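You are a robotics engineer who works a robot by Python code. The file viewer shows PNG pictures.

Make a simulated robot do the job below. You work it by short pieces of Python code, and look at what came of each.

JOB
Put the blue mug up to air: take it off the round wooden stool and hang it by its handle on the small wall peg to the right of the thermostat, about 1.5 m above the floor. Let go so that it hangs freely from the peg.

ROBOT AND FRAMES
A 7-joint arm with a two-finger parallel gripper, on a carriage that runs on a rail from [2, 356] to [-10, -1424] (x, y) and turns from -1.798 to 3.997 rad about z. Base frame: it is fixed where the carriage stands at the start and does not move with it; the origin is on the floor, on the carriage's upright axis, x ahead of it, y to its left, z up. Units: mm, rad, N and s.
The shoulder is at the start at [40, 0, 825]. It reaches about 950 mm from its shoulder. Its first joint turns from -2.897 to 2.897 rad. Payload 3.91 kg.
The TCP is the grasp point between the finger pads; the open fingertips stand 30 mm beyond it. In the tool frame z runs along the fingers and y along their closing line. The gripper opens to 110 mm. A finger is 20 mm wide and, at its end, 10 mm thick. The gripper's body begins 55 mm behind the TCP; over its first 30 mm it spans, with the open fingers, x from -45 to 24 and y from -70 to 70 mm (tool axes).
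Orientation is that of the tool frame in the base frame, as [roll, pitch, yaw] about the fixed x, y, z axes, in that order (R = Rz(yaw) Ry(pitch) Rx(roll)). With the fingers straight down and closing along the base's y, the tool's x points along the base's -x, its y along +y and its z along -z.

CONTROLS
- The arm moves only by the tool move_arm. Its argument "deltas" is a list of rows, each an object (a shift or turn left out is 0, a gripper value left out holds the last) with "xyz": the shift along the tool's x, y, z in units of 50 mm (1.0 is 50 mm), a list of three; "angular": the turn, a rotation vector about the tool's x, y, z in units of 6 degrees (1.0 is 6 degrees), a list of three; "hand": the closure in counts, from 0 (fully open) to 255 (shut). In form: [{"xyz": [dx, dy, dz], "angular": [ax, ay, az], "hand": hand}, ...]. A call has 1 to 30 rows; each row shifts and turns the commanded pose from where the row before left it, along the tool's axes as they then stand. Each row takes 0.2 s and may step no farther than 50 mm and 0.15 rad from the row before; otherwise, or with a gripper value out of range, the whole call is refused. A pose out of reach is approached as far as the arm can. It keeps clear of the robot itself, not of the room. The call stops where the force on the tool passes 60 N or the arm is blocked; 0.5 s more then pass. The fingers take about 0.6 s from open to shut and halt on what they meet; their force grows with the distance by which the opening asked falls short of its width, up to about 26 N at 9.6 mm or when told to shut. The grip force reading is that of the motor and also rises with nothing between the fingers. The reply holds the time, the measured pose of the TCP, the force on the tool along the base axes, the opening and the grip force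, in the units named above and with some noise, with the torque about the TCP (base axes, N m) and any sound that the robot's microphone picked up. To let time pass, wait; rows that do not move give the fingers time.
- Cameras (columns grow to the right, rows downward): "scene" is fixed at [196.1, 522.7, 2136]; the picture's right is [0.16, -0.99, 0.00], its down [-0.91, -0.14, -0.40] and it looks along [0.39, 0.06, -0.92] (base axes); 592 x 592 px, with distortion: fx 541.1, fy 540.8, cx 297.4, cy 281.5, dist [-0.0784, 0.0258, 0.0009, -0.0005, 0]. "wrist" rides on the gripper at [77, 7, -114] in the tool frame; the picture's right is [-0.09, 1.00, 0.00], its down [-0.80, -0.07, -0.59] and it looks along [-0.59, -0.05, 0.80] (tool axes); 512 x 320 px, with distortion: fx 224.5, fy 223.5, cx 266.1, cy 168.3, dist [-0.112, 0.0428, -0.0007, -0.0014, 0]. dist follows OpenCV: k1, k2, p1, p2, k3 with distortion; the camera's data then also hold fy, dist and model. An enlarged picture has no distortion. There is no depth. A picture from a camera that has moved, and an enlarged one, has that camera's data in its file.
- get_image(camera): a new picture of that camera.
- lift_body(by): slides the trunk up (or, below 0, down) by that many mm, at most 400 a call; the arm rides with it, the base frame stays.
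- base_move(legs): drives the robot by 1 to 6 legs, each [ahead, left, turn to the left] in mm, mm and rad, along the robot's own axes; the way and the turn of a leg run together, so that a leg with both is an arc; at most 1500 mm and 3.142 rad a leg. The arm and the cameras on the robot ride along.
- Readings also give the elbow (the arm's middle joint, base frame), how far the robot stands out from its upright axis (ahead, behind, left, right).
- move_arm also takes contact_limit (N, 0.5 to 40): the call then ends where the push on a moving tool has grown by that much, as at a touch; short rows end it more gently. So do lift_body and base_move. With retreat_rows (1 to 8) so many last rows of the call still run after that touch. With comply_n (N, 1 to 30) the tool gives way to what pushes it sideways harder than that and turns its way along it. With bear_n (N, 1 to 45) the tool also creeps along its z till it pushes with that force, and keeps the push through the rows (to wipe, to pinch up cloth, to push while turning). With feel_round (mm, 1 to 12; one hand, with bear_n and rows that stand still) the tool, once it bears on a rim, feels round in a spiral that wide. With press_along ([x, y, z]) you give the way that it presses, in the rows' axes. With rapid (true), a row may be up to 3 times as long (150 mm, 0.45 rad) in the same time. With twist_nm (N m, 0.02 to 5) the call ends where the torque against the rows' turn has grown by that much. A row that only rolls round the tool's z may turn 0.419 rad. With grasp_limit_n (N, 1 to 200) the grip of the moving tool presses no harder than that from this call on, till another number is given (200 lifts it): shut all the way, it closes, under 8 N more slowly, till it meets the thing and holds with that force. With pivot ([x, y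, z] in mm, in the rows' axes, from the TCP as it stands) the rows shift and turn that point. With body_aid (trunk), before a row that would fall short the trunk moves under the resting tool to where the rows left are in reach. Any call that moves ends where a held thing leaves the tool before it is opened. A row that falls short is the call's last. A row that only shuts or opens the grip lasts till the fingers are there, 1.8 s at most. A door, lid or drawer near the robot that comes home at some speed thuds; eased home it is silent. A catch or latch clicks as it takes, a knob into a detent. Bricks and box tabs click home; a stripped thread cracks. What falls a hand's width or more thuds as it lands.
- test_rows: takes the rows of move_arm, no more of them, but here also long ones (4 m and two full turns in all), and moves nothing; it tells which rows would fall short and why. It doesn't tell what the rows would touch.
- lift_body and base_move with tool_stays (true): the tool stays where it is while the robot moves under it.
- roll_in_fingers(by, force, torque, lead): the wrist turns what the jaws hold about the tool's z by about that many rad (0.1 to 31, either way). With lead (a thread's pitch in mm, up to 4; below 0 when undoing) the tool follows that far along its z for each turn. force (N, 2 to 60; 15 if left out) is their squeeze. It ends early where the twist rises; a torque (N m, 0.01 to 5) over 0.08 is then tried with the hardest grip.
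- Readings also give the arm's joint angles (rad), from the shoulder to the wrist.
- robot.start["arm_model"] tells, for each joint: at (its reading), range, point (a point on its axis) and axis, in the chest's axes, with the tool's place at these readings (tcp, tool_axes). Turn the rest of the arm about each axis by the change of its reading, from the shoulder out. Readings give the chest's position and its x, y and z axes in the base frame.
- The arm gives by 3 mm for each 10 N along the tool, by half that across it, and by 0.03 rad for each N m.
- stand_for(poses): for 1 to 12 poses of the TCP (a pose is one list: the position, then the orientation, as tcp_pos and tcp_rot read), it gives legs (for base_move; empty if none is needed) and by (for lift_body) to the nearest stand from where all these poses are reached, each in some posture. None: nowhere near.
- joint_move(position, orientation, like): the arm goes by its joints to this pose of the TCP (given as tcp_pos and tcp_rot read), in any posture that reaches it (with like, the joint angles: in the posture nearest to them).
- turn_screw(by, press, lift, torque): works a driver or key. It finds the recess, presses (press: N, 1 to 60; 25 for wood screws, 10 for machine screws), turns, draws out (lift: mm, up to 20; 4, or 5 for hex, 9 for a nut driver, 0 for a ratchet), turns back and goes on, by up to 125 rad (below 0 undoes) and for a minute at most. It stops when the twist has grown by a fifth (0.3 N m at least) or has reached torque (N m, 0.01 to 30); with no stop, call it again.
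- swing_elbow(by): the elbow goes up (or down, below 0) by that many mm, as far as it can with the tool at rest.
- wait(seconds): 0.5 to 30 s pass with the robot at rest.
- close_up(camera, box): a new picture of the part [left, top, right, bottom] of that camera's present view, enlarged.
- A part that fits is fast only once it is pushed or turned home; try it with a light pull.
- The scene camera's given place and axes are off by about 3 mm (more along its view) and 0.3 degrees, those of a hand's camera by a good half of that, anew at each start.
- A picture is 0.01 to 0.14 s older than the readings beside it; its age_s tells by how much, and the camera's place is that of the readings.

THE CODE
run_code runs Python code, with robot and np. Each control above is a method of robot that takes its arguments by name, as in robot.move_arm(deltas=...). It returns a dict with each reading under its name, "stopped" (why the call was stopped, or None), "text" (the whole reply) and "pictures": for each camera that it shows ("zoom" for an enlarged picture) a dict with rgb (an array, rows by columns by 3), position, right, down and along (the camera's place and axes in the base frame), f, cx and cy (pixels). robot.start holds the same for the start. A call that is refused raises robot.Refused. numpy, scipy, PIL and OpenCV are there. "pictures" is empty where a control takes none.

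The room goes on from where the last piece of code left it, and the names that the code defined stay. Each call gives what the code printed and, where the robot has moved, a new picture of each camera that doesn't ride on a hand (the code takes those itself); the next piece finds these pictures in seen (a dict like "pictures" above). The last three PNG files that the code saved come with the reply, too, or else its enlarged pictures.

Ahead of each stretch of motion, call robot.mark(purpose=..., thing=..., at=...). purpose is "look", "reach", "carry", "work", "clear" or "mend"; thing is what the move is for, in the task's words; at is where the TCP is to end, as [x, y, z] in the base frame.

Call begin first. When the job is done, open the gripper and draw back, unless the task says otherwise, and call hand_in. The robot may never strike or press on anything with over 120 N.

Request:
begin()

```text
The code runs in /workdir/runs/start0.
time_s: 0.0
tcp_pos: [449.5, 348.8, 1000.9]
tcp_rot: [3.141, 0.0, 3.14]
ft_force: [0.2, 0.2, -0.8]
ft_torque: [0.01, -0.01, -0.01]
finger_gap: 110.1
finger_force: 0.1
joint angles: [-0.463, 0.4, 0.372, 1.178, -0.141, 1.587, 0.805]
elbow: [193.0, 91.1, 1164.6]
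trunk travel left (down, up): [-270.0, 320.0]
robot x, y, heading: [1.1, 0.5, 0.005]
stands out: [503.0, 209.0, 567.0, 1635.0]
chest position: [0.5, -0.7, 825.7]
chest axes: [[1.0, 0.0, 0.0], [0.0, 1.0, 0.0], [0.0, 0.0, 1.0]]
at 0 s; pictures: scene
```

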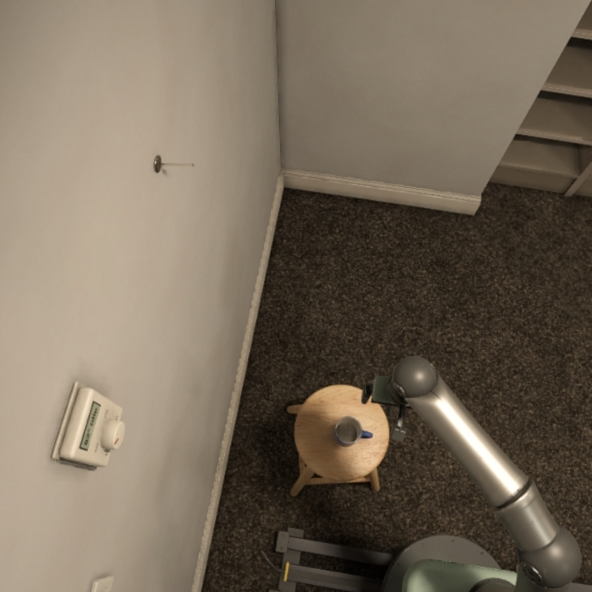

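```python
import numpy as np, cv2
from PIL import Image
print(robot.start.keys())
print(robot.start['arm_model'])
print({k:(v if k!='rgb' else v.shape) for k,v in robot.start['pictures']['scene'].items()})
def save(p,name,scale=1):
    im=Image.fromarray(np.asarray(p['rgb']).astype(np.uint8))
    if scale!=1: im=im.resize((int(im.width*scale),int(im.height*scale)),Image.LANCZOS)
    im.save(name)
def info(p): return {k:(v if k!='rgb' else v.shape) for k,v in p.items()}
z1=robot.close_up(camera='scene',box=[305,385,400,480]); zm=z1['pictures']['zoom']; print(info(zm)); save(zm,'zm.png')
z2=robot.close_up(camera='scene',box=[130,120,220,210]); zp=z2['pictures']['zoom']; print(info(zp)); save(zp,'zp.png')
w=robot.get_image(camera='wrist'); w0=w['pictures']['wrist']; print(info(w0)); save(w0,'w0.png',2)
```

```text
dict_keys(['stopped', 'text', 'time_s', 'tcp_pos', 'tcp_rot', 'ft_force', 'ft_torque', 'finger_gap', 'finger_force', 'joint angles', 'elbow', 'trunk travel left (down, up)', 'robot x, y, heading', 'stands out', 'chest position', 'chest axes', 'pictures', 'arm_model'])
{'at': [-0.46304, 0.39985, 0.37123, 1.17845, -0.1419, 1.58738, 0.80495], 'range': [[-2.86234, 2.86234], [-1.46608, 2.05949], [-2.56563, 2.56563], [0.03491, 2.56563], [-2.86234, 2.86234], [-2.00713, 2.00713], [-3.00197, 3.00197]], 'point': [[40.0, 0.0, -160.0], [40.0, 0.0, 0.0], [79.7, 19.8, 105.0], [195.3, 92.8, 336.3], [278.5, 171.7, 375.7], [448.2, 348.1, 379.9], [448.3, 348.1, 309.9]], 'axis': [[0.0, 0.0, -1.0], [-0.4466, 0.8947, 0.0], [0.3483, 0.1739, 0.9211], [-0.7151, 0.6846, 0.1412], [0.6932, 0.7206, 0.017], [-0.7207, 0.6933, -0.0001], [0.0004, 0.0003, -1.0]], 'slides': [False, False, False, False, False, False, False], 'tcp': [448.3, 348.1, 174.9], 'tool_axes': [[-1.0, 0.0002, -0.0004], [0.0002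, 1.0, 0.0003], [0.0004, 0.0003, -1.0]]}
{'position': array([ 196.1,  522.7, 2136. ]), 'right': array([ 0.1562, -0.9877,  0.    ]), 'down': array([-0.9064, -0.1433, -0.3975]), 'along': array([ 0.3926,  0.0621, -0.9176]), 'f': 541.1, 'cx': 297.4, 'cy': 281.5, 'fy': 540.8, 'dist': array([-0.0784,  0.0258,  0.0009, -0.0005,  0.    ]), 'model': 'radial', 'age_s': 0.032, 'rgb': (592, 592, 3)}
{'position': array([ 196.1,  522.7, 2136. ]), 'right': array([ 0.1562, -0.9877,  0.    ]), 'down': array([-0.9064, -0.1433, -0.3975]), 'along': array([ 0.3926,  0.0621, -0.9176]), 'f': 3293.5, 'cx': -43.8, 'cy': -631.8, 'age_s': 0.032, 'rgb': (592, 592, 3)}
{'position': array([ 196.1,  522.7, 2136. ]), 'right': array([ 0.1562, -0.9877,  0.    ]), 'down': array([-0.9064, -0.1433, -0.3975]), 'along': array([ 0.3926,  0.0621, -0.9176]), 'f': 3472.9, 'cx': 1089.8, 'cy': 1052.7, 'age_s': 0.032, 'rgb': (592, 592, 3)}
{'position': array([ 373.1,  354.8, 1113.7]), 'right': array([0.089 , 0.996 , 0.0014]), 'down': array([ 0.8005, -0.0723,  0.5949]), 'along': array([ 0.5926, -0.0518, -0.8038]), 'f': 224.5, 'cx': 266.1, 'cy': 168.3, 'fy': 223.5, 'dist': array([-0.112 ,  0.0428, -0.0007, -0.0014,  0.    ]), 'model': 'radial', 'age_s': 0.04, 'rgb': (320, 512, 3)}
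at 0 s; pictures: zm.png, zp.png, w0.png
```

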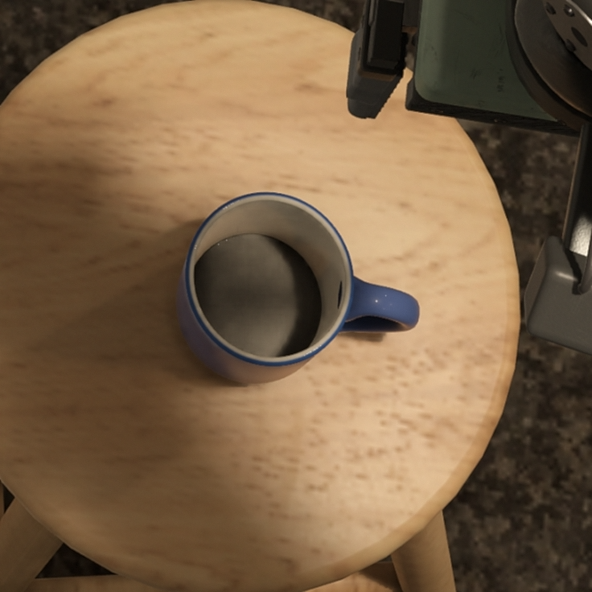

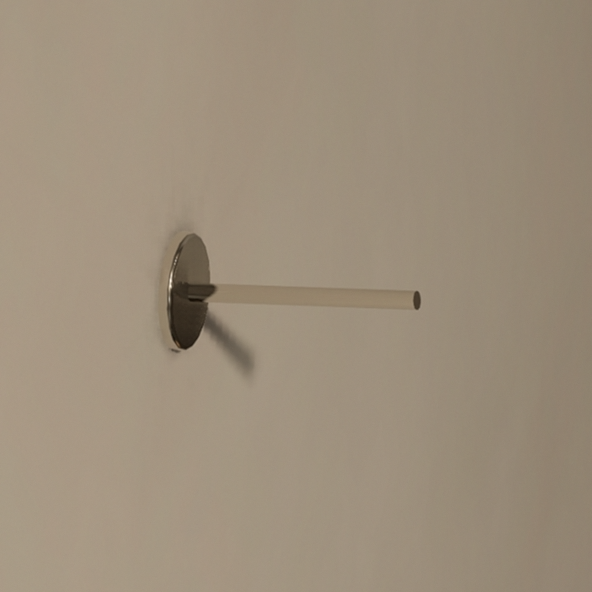

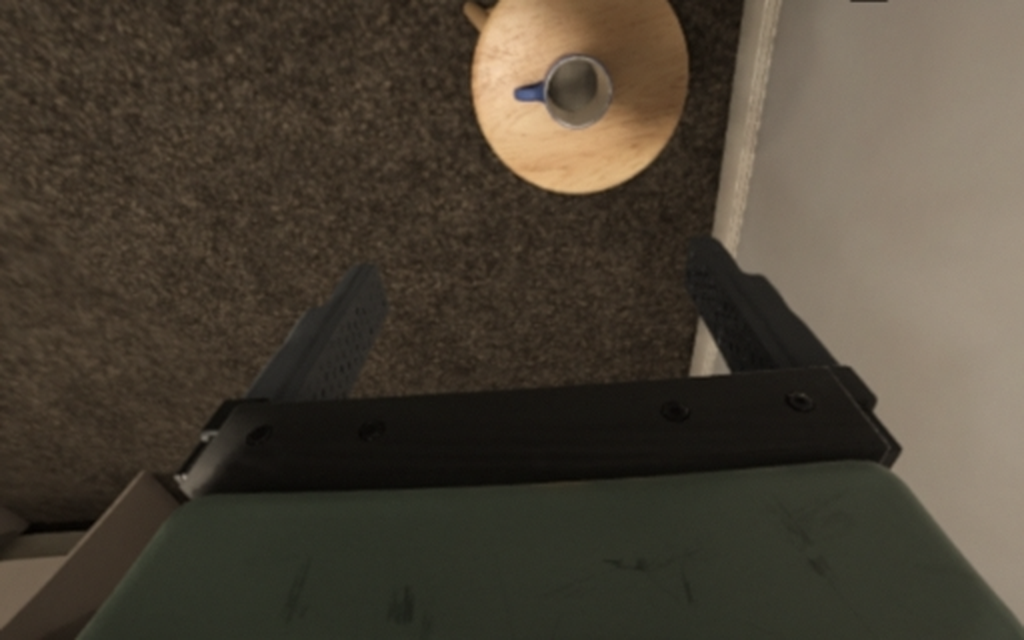

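```python
z3=robot.close_up(camera='wrist',box=[245,10,325,80]); zw=z3['pictures']['zoom']; print(info(zw)); save(zw,'zw.png',2)
z4=robot.close_up(camera='wrist',box=[220,0,480,200]); zw2=z4['pictures']['zoom']; print(info(zw2)); save(zw2,'zw2.png',2)
z5=robot.close_up(camera='scene',box=[328,407,380,459]); zm2=z5['pictures']['zoom']; print(info(zm2)); save(zm2,'zm2.png',1.5)
```

```text
{'position': array([ 373.1,  354.8, 1113.7]), 'right': array([0.089 , 0.996 , 0.0014]), 'down': array([ 0.8005, -0.0723,  0.5949]), 'along': array([ 0.5926, -0.0518, -0.8038]), 'f': 923.8, 'cx': 172.6, 'cy': 690.9, 'age_s': 0.04, 'rgb': (320, 512, 3)}
{'position': array([ 373.1,  354.8, 1113.7]), 'right': array([0.089 , 0.996 , 0.0014]), 'down': array([ 0.8005, -0.0723,  0.5949]), 'along': array([ 0.5926, -0.0518, -0.8038]), 'f': 333.0, 'cx': 120.1, 'cy': 268.6, 'age_s': 0.04, 'rgb': (320, 512, 3)}
{'position': array([ 196.1,  522.7, 2136. ]), 'right': array([ 0.1562, -0.9877,  0.    ]), 'down': array([-0.9064, -0.1433, -0.3975]), 'along': array([ 0.3926,  0.0621, -0.9176]), 'f': 6019.9, 'cx': -339.2, 'cy': -1402.6, 'age_s': 0.032, 'rgb': (592, 592, 3)}
at 0 s; pictures: zw.png, zw2.png, zm2.png
```

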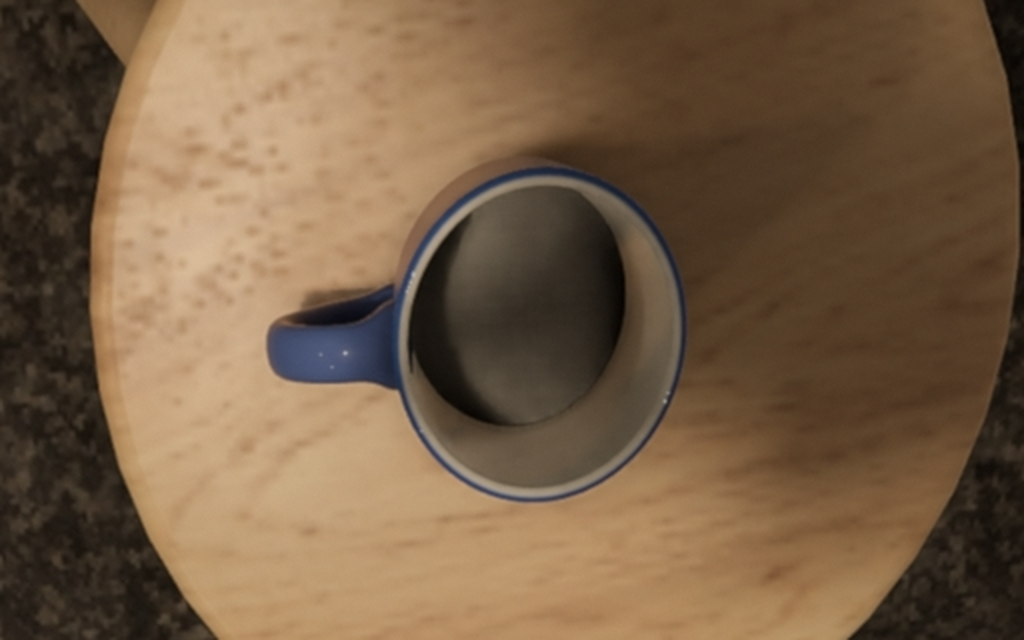

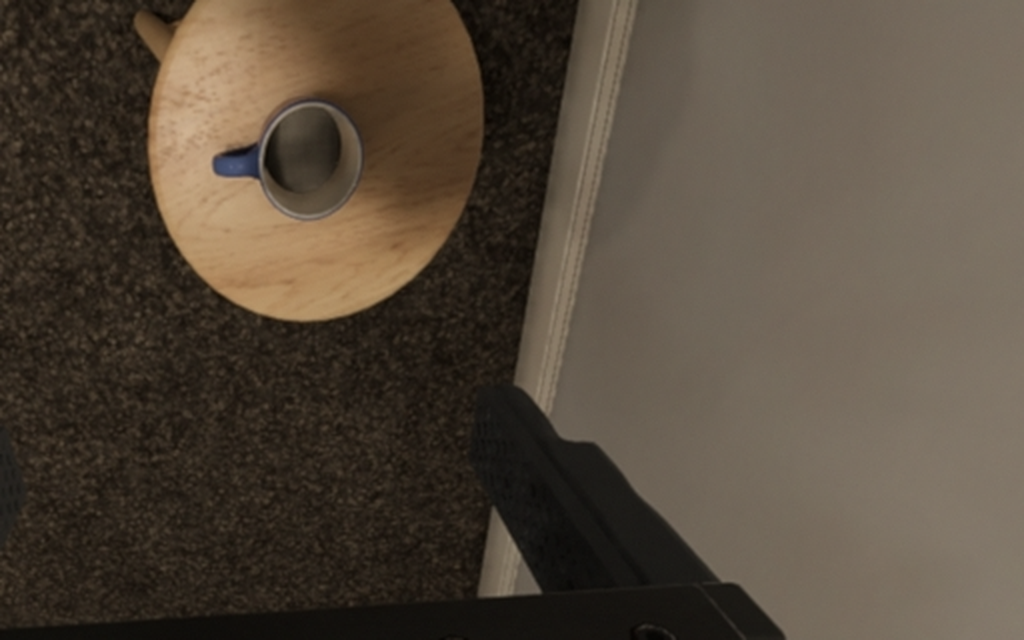

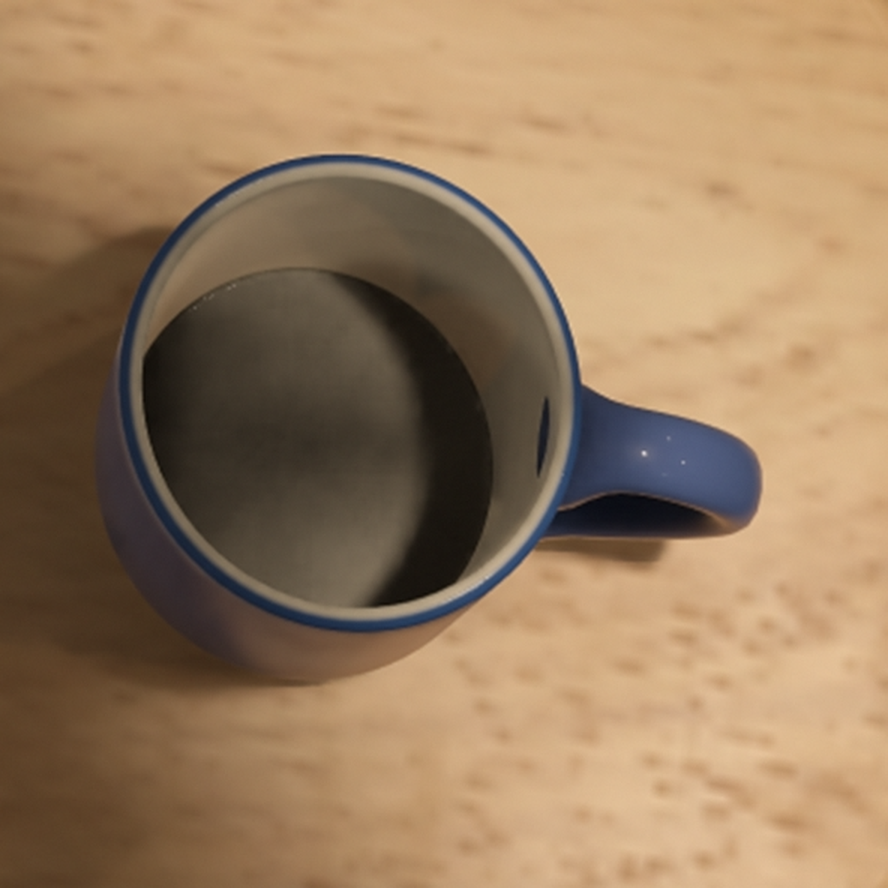

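```python
from scipy.optimize import least_squares
from scipy.spatial.transform import Rotation as Rot
def camR(p):
    M=np.array([p['right'],p['down'],p['along']],float).T
    U,S,Vt=np.linalg.svd(M); return U@Vt
def ray(p,u,v):
    fx=p['f']; fy=p.get('fy',fx)
    if 'dist' in p:
        K=np.array([[fx,0,p['cx']],[0,fy,p['cy']],[0,0,1]])
        x,y=cv2.undistortPointsIter(np.array([[[u,v]]],float),K,np.array(p['dist'],float),None,None,(3,100,1e-9))[0,0]
    else: x,y=(u-p['cx'])/fx,(v-p['cy'])/fy
    d=camR(p)@np.array([x,y,1.]); return d/np.linalg.norm(d)
def proj(p,X):
    X=np.atleast_2d(X).astype(float); c=(X-p['position'])@camR(p)
    fx=p['f']; fy=p.get('fy',fx)
    x=c[:,0]/c[:,2]; y=c[:,1]/c[:,2]
    if 'dist' in p:
        k1,k2,p1,p2,k3=p['dist']; r2=x*x+y*y; s=1+k1*r2+k2*r2*r2+k3*r2**3
        x,y=x*s+2*p1*x*y+p2*(r2+2*x*x), y*s+p1*(r2+2*y*y)+2*p2*x*y
    return np.c_[fx*x+p['cx'],fy*y+p['cy']]
def onz(p,u,v,z):
    d=ray(p,u,v); return p['position']+d*(z-p['position'][2])/d[2]
def tri(obs):
    A=np.zeros((3,3)); b=np.zeros(3)
    for p,u,v in obs:
        d=ray(p,u,v); M=np.eye(3)-np.outer(d,d); A+=M; b+=M@p['position']
    X=np.linalg.solve(A,b)
    return X,[round(float(np.linalg.norm(np.cross(X-p['position'],ray(p,u,v)))),2) for p,u,v in obs]
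def sc(pts,s): return [((u+.5)/s-.5,(v+.5)/s-.5) for u,v in pts]
def circ(P):
    P=np.array(P)[:,:2]; A=np.c_[2*P,np.ones(len(P))]; s=np.linalg.lstsq(A,(P**2).sum(1),rcond=None)[0]
    r=np.sqrt(s[2]+s[0]**2+s[1]**2); return np.round([s[0],s[1],r,np.std(np.linalg.norm(P-s[:2],axis=1))],2)
rs=sc([(340,154),(118,385),(581,415),(360,632),(200,207),(500,218),(200,565),(520,565)],1.5)
rw=sc([(540,167),(687,330),(535,502),(393,335),(440,222),(640,215),(640,452),(440,460)],2)
for z in [500,550,575,600,625,650,700]:
    print(z,circ([onz(zm2,u,v,z) for u,v in rs]),circ([onz(zw,u,v,z) for u,v in rw]))
ss=[(519,290),(460,125),(350,30),(220,0),(100,27),(0,107),(0,482),(100,560),(370,562),(470,465)]
sw=sc([(149,140),(484,120),(305,322),(200,278),(420,268),(190,8),(455,5),(165,55)],2)
for z in [450,475,500,525,550]:
    print(z,circ([onz(zm,u,v,z) for u,v in ss]),circ([onz(zw2,u,v,z) for u,v in sw]))
s0=robot.start['pictures']['scene']
for uv in [(284,188),(250,345),(203,590),(475,215)]: print(onz(s0,*uv,0))
for uv in sc([(578,0),(514,380),(478,595)],2): print(onz(zw2,*uv,0))
for z in [1450,1475,1500,1525,1550]: print(z,onz(zp,188,291,z),onz(zp,417,300,z))
```

```text
500 [4.4625e+02 4.0887e+02 4.0850e+01 2.2000e-01] [455.01 405.15  42.5    0.62]
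550 [4.3861e+02 4.1235e+02 3.9600e+01 2.2000e-01] [448.34 401.05  39.04   0.56]
575 [4.3479e+02 4.1409e+02 3.8980e+01 2.1000e-01] [445.   398.99  37.3    0.54]
600 [4.3096e+02 4.1583e+02 3.8360e+01 2.1000e-01] [441.66 396.94  35.57   0.51]
625 [4.2714e+02 4.1757e+02 3.7730e+01 2.1000e-01] [438.33 394.89  33.84   0.49]
650 [4.2332e+02 4.1931e+02 3.7110e+01 2.0000e-01] [434.99 392.84  32.11   0.46]
700 [4.1567e+02 4.2279e+02 3.5860e+01 2.0000e-01] [4.2832e+02 3.8874e+02 2.8650e+01 4.1000e-01]
450 [446.05 425.66 144.31   0.91] [456.18 412.51 144.31   1.07]
475 [442.34 427.1  142.17   0.9 ] [453.05 410.34 138.87   1.03]
500 [438.64 428.54 140.03   0.88] [449.92 408.17 133.44   0.99]
525 [434.93 429.98 137.89   0.87] [446.79 405.99 128.     0.95]
550 [431.22 431.42 135.75   0.86] [443.66 403.82 122.57   0.91]
[1569.9544687   803.20592241    0.        ]
[799.35739688 814.81104964   0.        ]
[-110.34609731  810.23013023    0.        ]
[1566.63875995  -86.49193655    0.        ]
[365.61362899 798.26494508   0.        ]
[891.66002813 796.04295397   0.        ]
[1399.56737913  794.36422964    0.        ]
1450 [ 651.13154734  811.83442286 1450.        ] [ 657.12654968  757.43367436 1450.        ]
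1475 [ 634.548765   801.2974541 1475.       ] [ 640.32529058  748.87924016 1475.        ]
1500 [ 617.96598267  790.76048533 1500.        ] [ 623.52403148  740.32480596 1500.        ]
1525 [ 601.38320033  780.22351657 1525.        ] [ 606.72277238  731.77037177 1525.        ]
1550 [ 584.80041799  769.68654781 1550.        ] [ 589.92151328  723.21593757 1550.        ]
at 0 s; pictures: none, as the robot has not moved
```

```python
zf=robot.close_up(camera='wrist',box=[320,105,440,195])['pictures']['zoom']; save(zf,'zf.png',2)
g=np.clip((np.asarray(zf['rgb'])/255.)**0.5*255,0,255); save({'rgb':g},'zf.png',2)
zp2=robot.close_up(camera='scene',box=[148,140,198,190])['pictures']['zoom']; save(zp2,'zp2.png',2); print(info(zp2))
zg=robot.close_up(camera='scene',box=[350,345,455,450])['pictures']['zoom']; g=np.clip((np.asarray(zg['rgb'])/255.)**0.6*255,0,255); save({'rgb':g},'zg.png',1.5)
```

```text
{'position': array([ 196.1,  522.7, 2136. ]), 'right': array([ 0.1562, -0.9877,  0.    ]), 'down': array([-0.9064, -0.1433, -0.3975]), 'along': array([ 0.3926,  0.0621, -0.9176]), 'f': 6258.2, 'cx': 1747.3, 'cy': 1656.7, 'age_s': 0.032, 'rgb': (592, 592, 3)}
at 0 s; pictures: zf.png, zp2.png, zg.png
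```

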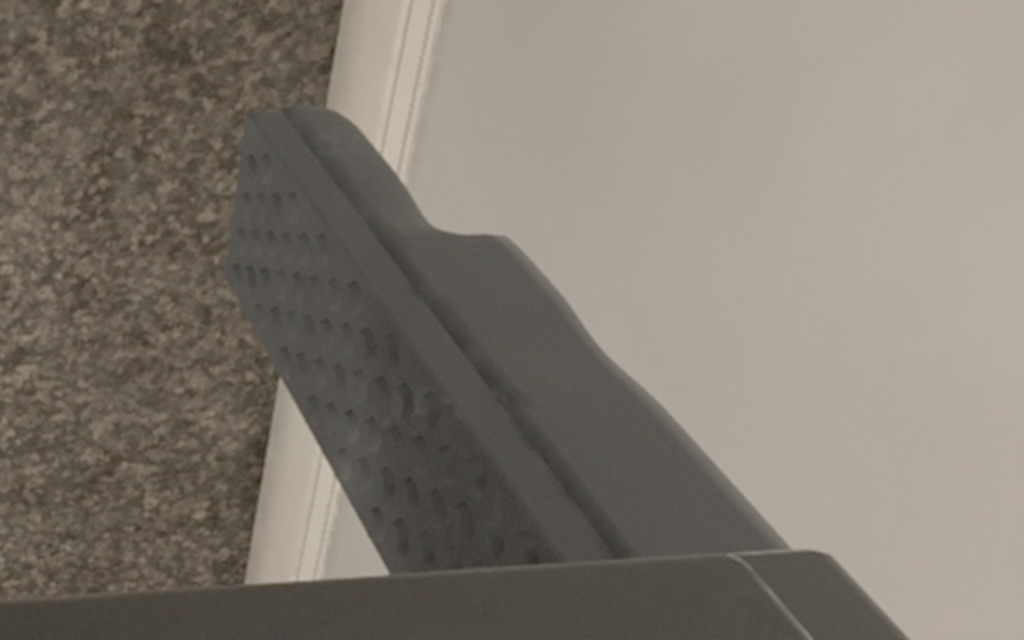

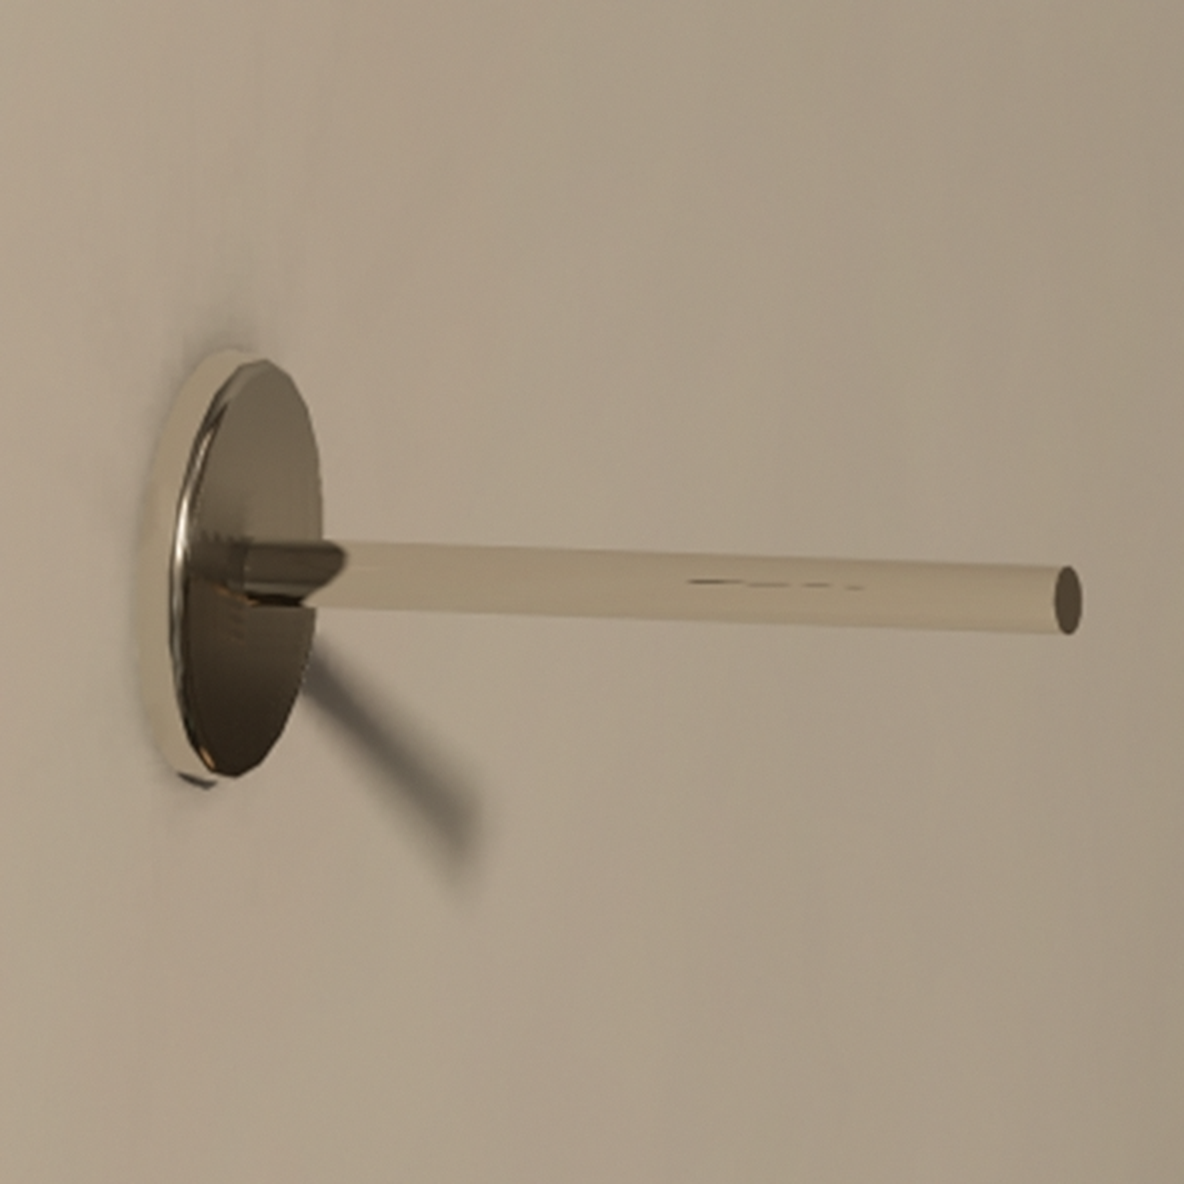

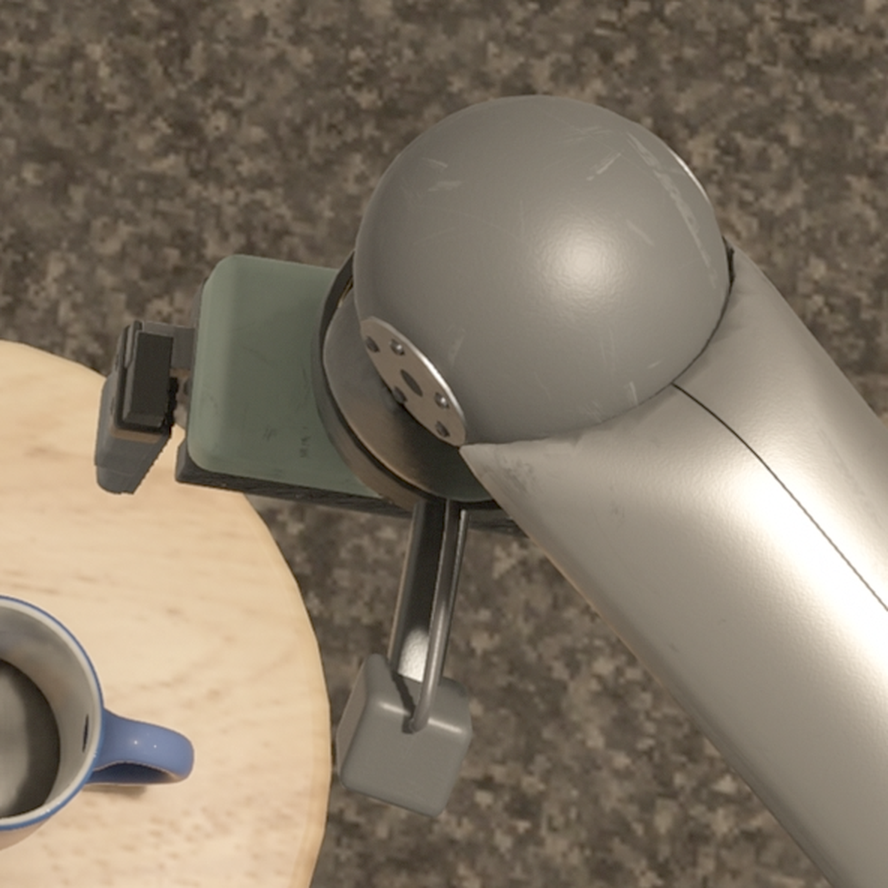

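```python
np.set_printoptions(precision=2,suppress=True)
def RR(rpy): return Rot.from_euler('xyz',rpy).as_matrix()
def rpy(R): return Rot.from_matrix(R).as_euler('xyz')
def onplane(p,u,v,P0,n):
    d=ray(p,u,v); return p['position']+d*np.dot(np.array(P0)-p['position'],n)/np.dot(d,n)
st=robot.start; P0=np.array(st['tcp_pos']); R0=RR(st['tcp_rot'])
for uv in sc([(248,117),(228,270),(390,574),(560,560)],2):
    X=onplane(zf,*uv,P0+R0@[0,55,0],R0[:,1]); print('pad',R0.T@(X-P0))
for uv in sc([(335,110),(430,228),(503,237),(600,350),(785,548)],2):
    X=onplane(zf,*uv,P0+R0@[9,0,0],R0[:,0]); print('side',R0.T@(X-P0))
zr=537
cs=circ([onz(zm2,u,v,zr) for u,v in rs]); cw=circ([onz(zw,u,v,zr) for u,v in rw]); print(cs,cw)
for uv in sc([(585,388),(562,507),(670,415),(655,497),(762,490)],1.5):
    print('s',onz(zm2,*uv,zr-12)[:2]-cs[:2])
for uv in sc([(395,300),(397,388),(335,325),(335,383),(266,350)],2):
    print('w',onz(zw,*uv,zr-12)[:2]-cw[:2])
am=st['arm_model']
def fk(q,chest=np.array([0,0,825.7]),Rc=np.eye(3),pts=False):
    R=np.eye(3); t=np.zeros(3); out=[]
    for i in range(7):
        a=np.array(am['axis'][i]); a=a/np.linalg.norm(a); p=np.array(am['point'][i])
        out.append(chest+Rc@(R@p+t))
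        Ri=Rot.from_rotvec(a*(q[i]-am['at'][i])).as_matrix()
        t=t+R@(p-Ri@p); R=R@Ri
    P=chest+Rc@(R@np.array(am['tcp'])+t); Rt=Rc@R@np.array(am['tool_axes']).T
    return (P,Rt,out) if pts else (P,Rt)
print(fk(st['joint angles']))
def toolR(z,x):
    z=np.array(z,float); z/=np.linalg.norm(z); x=np.array(x,float); x-=z*(x@z); x/=np.linalg.norm(x); return np.c_[x,np.cross(z,x),z]
Rg=toolR([np.cos(np.radians(30)),-np.sin(np.radians(30)),-0.15],[0,0,1]); Pg=np.array([450,402,497])-18*Rg[:,2]
Rh=Rot.from_euler('y',-55,degrees=True).as_matrix()@Rot.from_euler('z',90,degrees=True).as_matrix()@Rg; Ph=np.array([630,765,1420])-18*Rh[:,2]
print(Rh)
print(robot.stand_for(poses=[list(Pg)+list(rpy(Rg))])['text'])
print(robot.stand_for(poses=[list(Ph)+list(rpy(Rh))])['text'])
print(robot.stand_for(poses=[list(Pg)+list(rpy(Rg)),list(Ph)+list(rpy(Rh))])['text'])
```

```text
pad [ 8.33 55.   30.48]
pad [-9.59 55.   30.34]
pad [-10.62  55.   -18.87]
pad [  8.71  55.   -39.46]
side [ 9.   63.2  29.06]
side [ 9.   63.11  3.91]
side [ 9.   68.33  1.42]
side [  9.    68.11 -16.56]
side [  9.    68.7  -40.02]
[440.6  411.44  39.93   0.22] [450.07 402.11  39.94   0.58]
s [  8.65 -40.96]
s [-11.9  -39.21]
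s [  6.41 -56.02]
s [ -7.72 -54.91]
s [ -3.66 -73.06]
w [-12.56 -38.55]
w [  9.08 -39.57]
w [ -8.02 -55.64]
w [  6.26 -56.96]
w [ -3.65 -75.48]
(array([ 448.1 ,  348.56, 1000.72]), array([[-1., -0.,  0.],
       [-0.,  1.,  0.],
       [-0.,  0., -1.]]))
[[-0.77  0.5   0.41]
 [ 0.13 -0.5   0.86]
 [ 0.63  0.71  0.32]]
legs: []
by: -100.0
legs: [[2.5, 360.5, 0.0]]
by: 300.0
legs: [[2.5, 360.5, 0.0]]
by: 200.0
at 0 s; pictures: scene
```

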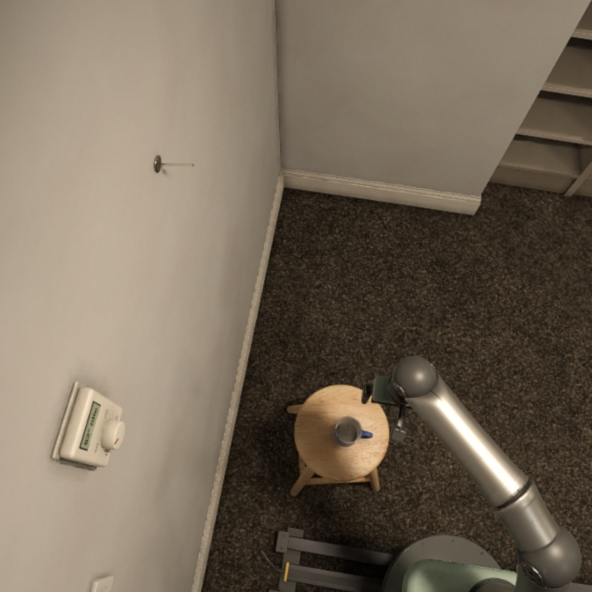

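```python
from scipy.spatial.transform import Slerp
def Rz(d): return Rot.from_euler('z',d,degrees=True).as_matrix()
def Ry(d): return Rot.from_euler('y',d,degrees=True).as_matrix()
def Rx(d): return Rot.from_euler('x',d,degrees=True).as_matrix()
def rows_from(poses,hand=None):
    rows=[]
    for i,((Pa,Ra),(Pb,Rb)) in enumerate(zip(poses[:-1],poses[1:])):
        r={'xyz':[float(x) for x in Ra.T@(Pb-Pa)/50],'angular':[float(x) for x in Rot.from_matrix(Ra.T@Rb).as_rotvec()/np.radians(6)]}
        if hand is not None: r['hand']=int(hand if np.isscalar(hand) else hand[i])
        rows.append(r)
    return rows
def rowmax(rows): return max(np.linalg.norm(r['xyz'])*50 for r in rows),max(np.linalg.norm(r['angular'])*np.radians(6) for r in rows)
def ease(n,k=3):
    v=np.ones(n)
    for i in range(min(k,n//2)): v[i]=v[-1-i]=(i+1)/(k+1)
    return np.r_[0,np.cumsum(v)]/v.sum()
def line(Pa,Ra,Pb,Rb,n,ctrl=None,k=3):
    S=Slerp([0,1],Rot.from_matrix([Ra,Rb])); c=(Pa+Pb)/2 if ctrl is None else np.array(ctrl,float)
    return [((1-s)**2*Pa+2*s*(1-s)*c+s*s*Pb,S(min(s,1)).as_matrix()) for s in ease(n,k)]
lim=np.array(am['range'])
def ik(P,R,q0,chest,Rc=np.eye(3)):
    def f(q):
        p,r=fk(q,chest,Rc); return np.r_[(p-P)/100,Rot.from_matrix(r.T@R).as_rotvec()*3,0.02*(q-q0)]
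    s=least_squares(f,np.clip(q0,lim[:,0]+1e-3,lim[:,1]-1e-3),bounds=(lim[:,0],lim[:,1])); return s.x,np.linalg.norm(s.fun[:6])
def graspR(az,p): 
    a,p=np.radians(az),np.radians(p); return toolR([np.cos(a)*np.cos(p),np.sin(a)*np.cos(p),-np.sin(p)],[np.cos(a)*np.sin(p),np.sin(a)*np.sin(p),np.cos(p)])
Rg=graspR(-2-31,20); Cm=np.array([449,403,496.]); Pg=Cm-18*Rg[:,2]; Ppre=Pg-100*Rg[:,2]
print(Pg,Ppre,np.degrees(Rot.from_matrix(Rg@R0.T).as_rotvec()))
path=line(P0,R0,Ppre,Rg,24)
rows=rows_from(path); print(rowmax(rows))
q=np.array(st['joint angles']); ch=np.array(st['chest position'])
for P,R in path[::2]+[(Pg,Rg)]:
    q,e=ik(P,R,q,ch); o=fk(q,ch,pts=True)[2]; print(P,R[:,2],q,round(e,3),o[3],o[5])
print(robot.test_rows(deltas=rows+[{'xyz':[0,0,1]}]*2)['text'])
```

```text
[434.81 412.21 502.16] [356.01 463.39 536.36] [-86.6   25.69 123.72]
(np.float64(23.215028371282624), np.float64(0.12731463533679588))
[ 449.5  348.8 1000.9] [ 0.  0. -1.] [-0.47  0.4   0.37  1.17 -0.14  1.59  0.81] 0.0 [ 197.01   93.22 1161.13] [ 449.48  348.74 1205.9 ]
[446.16 352.89 984.31] [-0.01 -0.05 -1.  ] [-0.49  0.43  0.38  1.18 -0.18  1.61  0.76] 0.0 [ 202.73  100.74 1156.18] [ 449.    364.01 1188.99]
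[438.37 362.44 945.6 ] [-0.03 -0.18 -0.98] [-0.54  0.5   0.39  1.2  -0.27  1.64  0.65] 0.0 [ 215.07  120.02 1143.16] [ 444.42  400.05 1147.03]
[429.47 373.36 901.36] [-0.02 -0.33 -0.94] [-0.6   0.58  0.4   1.22 -0.39  1.67  0.53] 0.0 [ 226.94  144.64 1125.6 ] [ 433.16  440.57 1094.99]
[420.56 384.27 857.11] [ 0.02 -0.46 -0.89] [-0.66  0.66  0.41  1.25 -0.5   1.7   0.41] 0.0 [ 235.83  171.37 1105.1 ] [ 415.63  478.54 1039.08]
[411.66 395.18 812.87] [ 0.09 -0.57 -0.82] [-0.73  0.74  0.41  1.27 -0.62  1.71  0.29] 0.0 [ 241.21  199.38 1081.65] [392.37 512.22 980.07]
[402.75 406.1  768.63] [ 0.19 -0.65 -0.73] [-0.8   0.83  0.4   1.29 -0.74  1.72  0.18] 0.0 [ 242.76  227.69 1055.39] [364.32 540.15 918.89]
[393.85 417.01 724.39] [ 0.3  -0.7  -0.65] [-0.86  0.92  0.39  1.3  -0.86  1.72  0.06] 0.0 [ 240.34  255.26 1026.63] [332.71 561.22 856.64]
[384.94 427.92 680.15] [ 0.42 -0.72 -0.56] [-0.93  1.02  0.37  1.32 -0.98  1.71 -0.06] 0.0 [234.11 281.05 995.87] [299.   574.77 794.49]
[376.04 438.84 635.9 ] [ 0.54 -0.69 -0.48] [-0.99  1.11  0.35  1.33 -1.1   1.69 -0.18] 0.0 [224.5  304.14 963.7 ] [264.8  580.65 733.58]
[367.14 449.75 591.66] [ 0.66 -0.63 -0.41] [-1.05  1.2   0.33  1.33 -1.22  1.66 -0.3 ] 0.0 [212.2  323.8  930.82] [231.74 579.16 675.  ]
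[359.34 459.3  552.95] [ 0.75 -0.55 -0.36] [-1.1   1.27  0.3   1.33 -1.32  1.62 -0.4 ] 0.0 [199.96 337.8  901.97] [204.97 572.45 626.38]
[356.01 463.39 536.36] [ 0.79 -0.51 -0.34] [-1.12  1.31  0.29  1.33 -1.37  1.6  -0.45] 0.0 [194.53 342.83 889.68] [194.37 568.22 606.42]
[434.81 412.21 502.16] [ 0.79 -0.51 -0.34] [-1.    1.34  0.22  1.37 -1.46  1.47 -0.43] 0.0 [237.57 322.59 875.46] [273.18 517.05 572.22]
every row is in reach
at 0 s; pictures: scene
```

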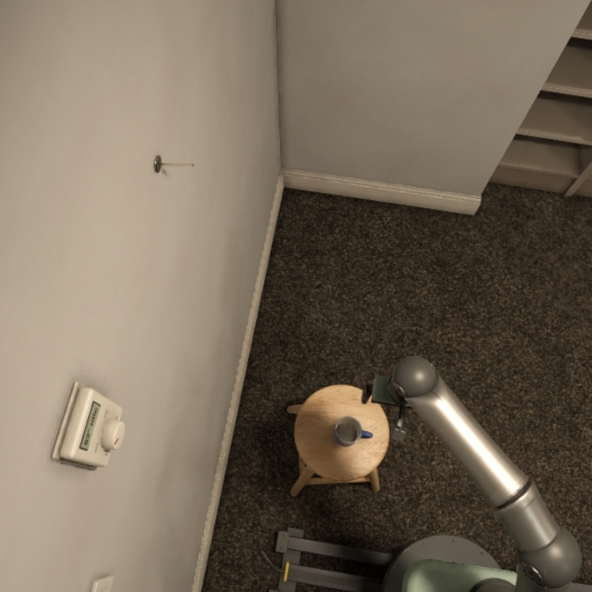

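```python
qg=q.copy()
Rh=Ry(-55)@Rz(92)@Rg; Ph=np.array([630,765,1420])-18*Rh[:,2]
for by,up in [(250,300),(330,300)]:
    ch2=ch+[0,by,up]; q=qg.copy()
    Pl=Pg+[0,0,100]
    q,e=ik(Pl,Rg,q,ch)
    for P,R in line(Pl+[0,by,up],Rg,Ph-[0,120,0],Rh,8,k=0)+[(Ph,Rh)]:
        q,e=ik(P,R,q,ch2); o=fk(q,ch2,pts=True)[2]; print(P,R[:,2],q,round(e,3),o[3],o[5])
    print()
```

```text
[434.81 662.21 902.16] [ 0.79 -0.51 -0.34] [-0.98  1.12  0.25  1.52 -1.43  1.5  -0.49] 0.0 [ 232.56  550.91 1259.75] [273.18 767.04 972.22]
[457.96 658.25 966.44] [ 0.9  -0.38 -0.22] [-0.99  0.98  0.19  1.67 -1.6   1.48 -0.55] 0.0 [ 220.27  533.64 1306.43] [ 274.06  736.75 1011.67]
[ 481.1   654.28 1030.72] [ 0.97 -0.23 -0.11] [-0.98  0.84  0.12  1.81 -1.81  1.43 -0.61] 0.0 [ 208.28  508.83 1350.02] [ 282.59  700.72 1052.22]
[ 504.24  650.32 1095.  ] [ 1.   -0.05 -0.  ] [-0.96  0.71  0.06  1.92 -2.04  1.36 -0.66] 0.0 [ 197.07  476.67 1389.54] [ 299.5   660.6  1095.07]
[ 527.39  646.36 1159.28] [0.99 0.14 0.09] [-0.91  0.58 -0.    1.99 -2.32  1.25 -0.7 ] 0.0 [ 186.56  438.64 1423.43] [ 325.12  618.24 1141.33]
[ 550.53  642.39 1223.56] [0.93 0.33 0.15] [-0.84  0.46 -0.05  2.01 -2.63  1.11 -0.69] 0.0 [ 176.71  398.76 1449.64] [ 359.31  575.6  1191.93]
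[ 573.67  638.43 1287.84] [0.84 0.51 0.2 ] [-0.19  0.42  0.64  1.95 -2.86  0.99 -0.98] 0.189 [ 217.36  305.23 1459.5 ] [ 391.12  548.8  1255.75]
[ 596.82  634.47 1352.12] [0.71 0.67 0.21] [ 0.28  1.56  2.04  1.82 -2.86  0.81 -2.66] 0.006 [ 414.52  175.35 1147.29] [ 450.82  497.15 1309.04]
[ 619.96  630.5  1416.4 ] [0.56 0.81 0.2 ] [ 0.38  1.28  1.92  1.6  -2.52  0.37 -2.76] 0.0 [ 387.61  147.63 1248.19] [ 505.67  465.36 1375.23]
[ 619.96  750.5  1416.4 ] [0.56 0.81 0.2 ] [ 0.06  1.28  1.87  1.35 -2.62  0.41 -2.77] 0.0 [ 402.82  263.45 1245.5 ] [ 505.69  585.34 1375.26]

[434.81 742.21 902.16] [ 0.79 -0.51 -0.34] [-0.98  1.12  0.25  1.52 -1.43  1.5  -0.49] 0.0 [ 232.56  630.91 1259.75] [273.18 847.04 972.22]
[457.96 728.25 966.44] [ 0.9  -0.38 -0.22] [-0.98  0.97  0.18  1.71 -1.61  1.47 -0.53] 0.0 [ 221.48  609.96 1310.91] [ 274.07  806.75 1011.67]
[ 481.1   714.28 1030.72] [ 0.97 -0.23 -0.11] [-0.96  0.82  0.12  1.87 -1.83  1.42 -0.57] 0.0 [ 209.63  580.97 1357.83] [ 282.59  760.72 1052.22]
[ 504.24  700.32 1095.  ] [ 1.   -0.05 -0.  ] [-0.93  0.67  0.05  2.01 -2.08  1.36 -0.61] 0.0 [ 197.57  543.87 1399.78] [ 299.5   710.6  1095.07]
[ 527.39  686.36 1159.28] [0.99 0.14 0.09] [-0.87  0.53 -0.02  2.1  -2.38  1.27 -0.63] 0.0 [ 184.79  500.2  1435.22] [ 325.12  658.24 1141.34]
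[ 550.53  672.39 1223.56] [0.93 0.33 0.15] [-0.79  0.4  -0.08  2.12 -2.73  1.14 -0.61] 0.0 [ 170.83  455.13 1461.87] [ 359.31  605.6  1191.93]
[ 573.67  658.43 1287.84] [0.84 0.51 0.2 ] [ 0.51  1.09  1.69  2.06 -2.86  1.05 -1.88] 0.303 [ 350.7   199.23 1306.49] [ 393.13  557.56 1277.66]
[ 596.82  644.47 1352.12] [0.71 0.67 0.21] [ 0.54  1.4   1.93  1.93 -2.86  0.69 -2.39] 0.001 [ 378.07  168.66 1203.59] [ 450.75  507.37 1308.6 ]
[ 619.96  630.5  1416.4 ] [0.56 0.81 0.2 ] [ 0.63  1.16  1.85  1.7  -2.71  0.21 -2.39] 0.0 [ 340.04  155.83 1286.97] [ 505.7   465.34 1375.25]
[ 619.96  750.5  1416.4 ] [0.56 0.81 0.2 ] [ 0.32  1.15  1.77  1.53 -2.75  0.33 -2.4 ] 0.0 [ 378.78  257.8  1287.83] [ 505.71  585.33 1375.26]
at 0 s; pictures: none, as the robot has not moved
```

```python
robot.mark(purpose='reach',thing='blue mug',at=[float(x) for x in Pg])
r=robot.move_arm(deltas=rows_from(path,0)); print(r['text'])
cmd=(Ppre.copy(),Rg.copy())
w1=robot.get_image(camera='wrist')['pictures']['wrist']; save(w1,'w1.png',2); print(info(w1))
zw3=robot.close_up(camera='wrist',box=[170,20,380,160])['pictures']['zoom']; save(zw3,'zw3.png',2); print(info(zw3))
```

```text
time_s: 5.2
tcp_pos: [354.4, 461.6, 535.9]
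tcp_rot: [3.125, -1.224, -0.553]
ft_force: [-0.3, 0.3, 0.0]
ft_torque: [-0.01, 0.03, 0.0]
finger_gap: 110.1
finger_force: 0.1
joint angles: [-1.112, 1.306, 0.307, 1.342, -1.382, 1.609, -0.447]
elbow: [196.2, 345.4, 890.3]
joints allow a turn about the tool's z of: [3.491, -2.443]
trunk travel left (down, up): [-270.0, 320.0]
robot x, y, heading: [1.1, 0.5, 0.005]
stands out: [416.0, 209.0, 634.0, 1635.0]
chest position: [0.5, -0.7, 825.2]
chest axes: [[1.0, 0.0, 0.0], [0.0, 1.0, 0.0], [0.0, 0.0, 1.0]]
{'position': array([284.2, 500.7, 647.6]), 'right': array([-0.56, -0.82, -0.08]), 'down': array([-0.66,  0.51, -0.55]), 'along': array([ 0.49, -0.26, -0.83]), 'f': 224.5, 'cx': 266.1, 'cy': 168.3, 'fy': 223.5, 'dist': array([-0.11,  0.04, -0.  , -0.  ,  0.  ]), 'model': 'radial', 'age_s': 0.031, 'rgb': (320, 512, 3)}
{'position': array([284.2, 500.7, 647.6]), 'right': array([-0.56, -0.82, -0.08]), 'down': array([-0.66,  0.51, -0.55]), 'along': array([ 0.49, -0.26, -0.83]), 'f': 477.6, 'cx': 234.4, 'cy': 337.6, 'age_s': 0.031, 'rgb': (320, 512, 3)}
at 5 s; pictures: scene, w1.png, zw3.png
```

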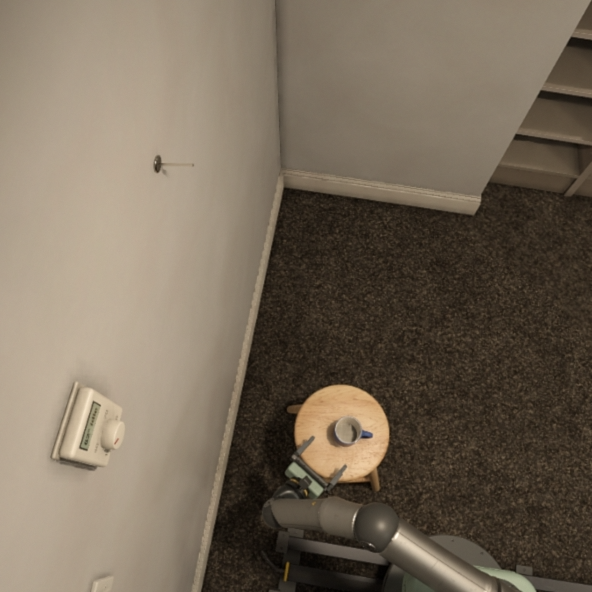

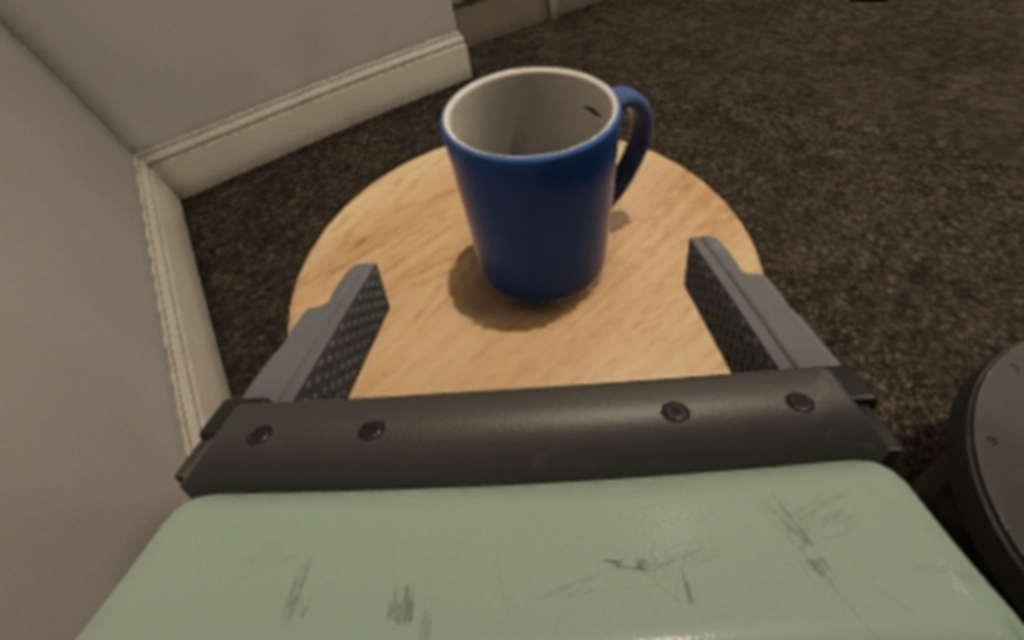

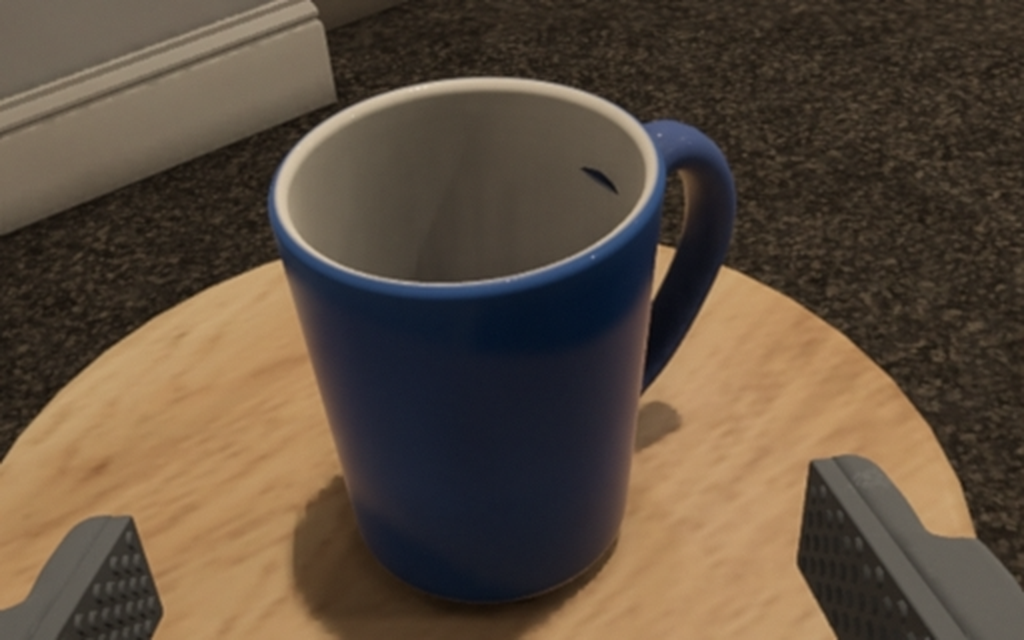

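```python
zh=robot.close_up(camera='wrist',box=[270,35,360,110])['pictures']['zoom']; print(info(zh))
save({'rgb':np.clip((np.asarray(zh['rgb'])/255.)**0.6*255,0,255)},'zh.png',3)
# boundary white/blue on the rim's top
r3=sc([(274,200),(300,140),(380,95),(490,78),(600,98),(645,130),(659,167),(640,212),(570,261),(450,288),(350,273),(295,240)],2)
rw_b=sc([(540,175),(681,330),(535,498),(398,335)],2)
for z in [530,535,540,545,550]:
    print(z,circ([onz(zw3,u,v,z) for u,v in r3]),circ([onz(zw,u,v,z) for u,v in rw_b]),circ([onz(zw,u,v,z) for u,v in rw]))
s3=sc([(0,462),(100,358),(280,259),(665,245),(800,304),(900,392),(960,495)],2)
for z in [430,435,440,445,450]:
    print(z,circ([onz(zw3,u,v,z) for u,v in s3]),circ([onz(zw2,u,v,z) for u,v in sw]))
for uv in sc([(183,198),(205,300),(228,398)],2): print(onz(w1,*uv,0))
```

```text
{'position': array([284.2, 500.7, 647.6]), 'right': array([-0.56, -0.82, -0.08]), 'down': array([-0.66,  0.51, -0.55]), 'along': array([ 0.49, -0.26, -0.83]), 'f': 875.5, 'cx': 54.9, 'cy': 550.0, 'age_s': 0.031, 'rgb': (320, 512, 3)}
530 [469.08 387.15  43.57   0.4 ] [451.05 402.51  39.29   0.06] [451.01 402.69  40.42   0.58]
535 [461.22 391.97  41.72   0.39] [450.38 402.1   38.95   0.06] [450.34 402.28  40.07   0.58]
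540 [453.36 396.8   39.86   0.37] [449.71 401.69  38.61   0.06] [449.67 401.87  39.73   0.57]
545 [445.5  401.63  38.01   0.35] [449.05 401.28  38.28   0.06] [449.   401.46  39.38   0.57]
550 [437.64 406.46  36.16   0.33] [448.38 400.88  37.94   0.06] [448.34 401.05  39.04   0.56]
430 [469.51 405.24 154.79   0.4 ] [458.69 414.25 148.66   1.1 ]
435 [465.25 407.43 151.24   0.39] [458.06 413.82 147.57   1.09]
440 [460.99 409.63 147.68   0.38] [457.43 413.38 146.48   1.08]
445 [456.74 411.82 144.12   0.37] [456.81 412.95 145.4    1.07]
450 [452.48 414.01 140.57   0.36] [456.18 412.51 144.31   1.07]
[1589.39  783.47    0.  ]
[1164.14  795.42    0.  ]
[889.08 802.96   0.  ]
at 5 s; pictures: zh.png
```

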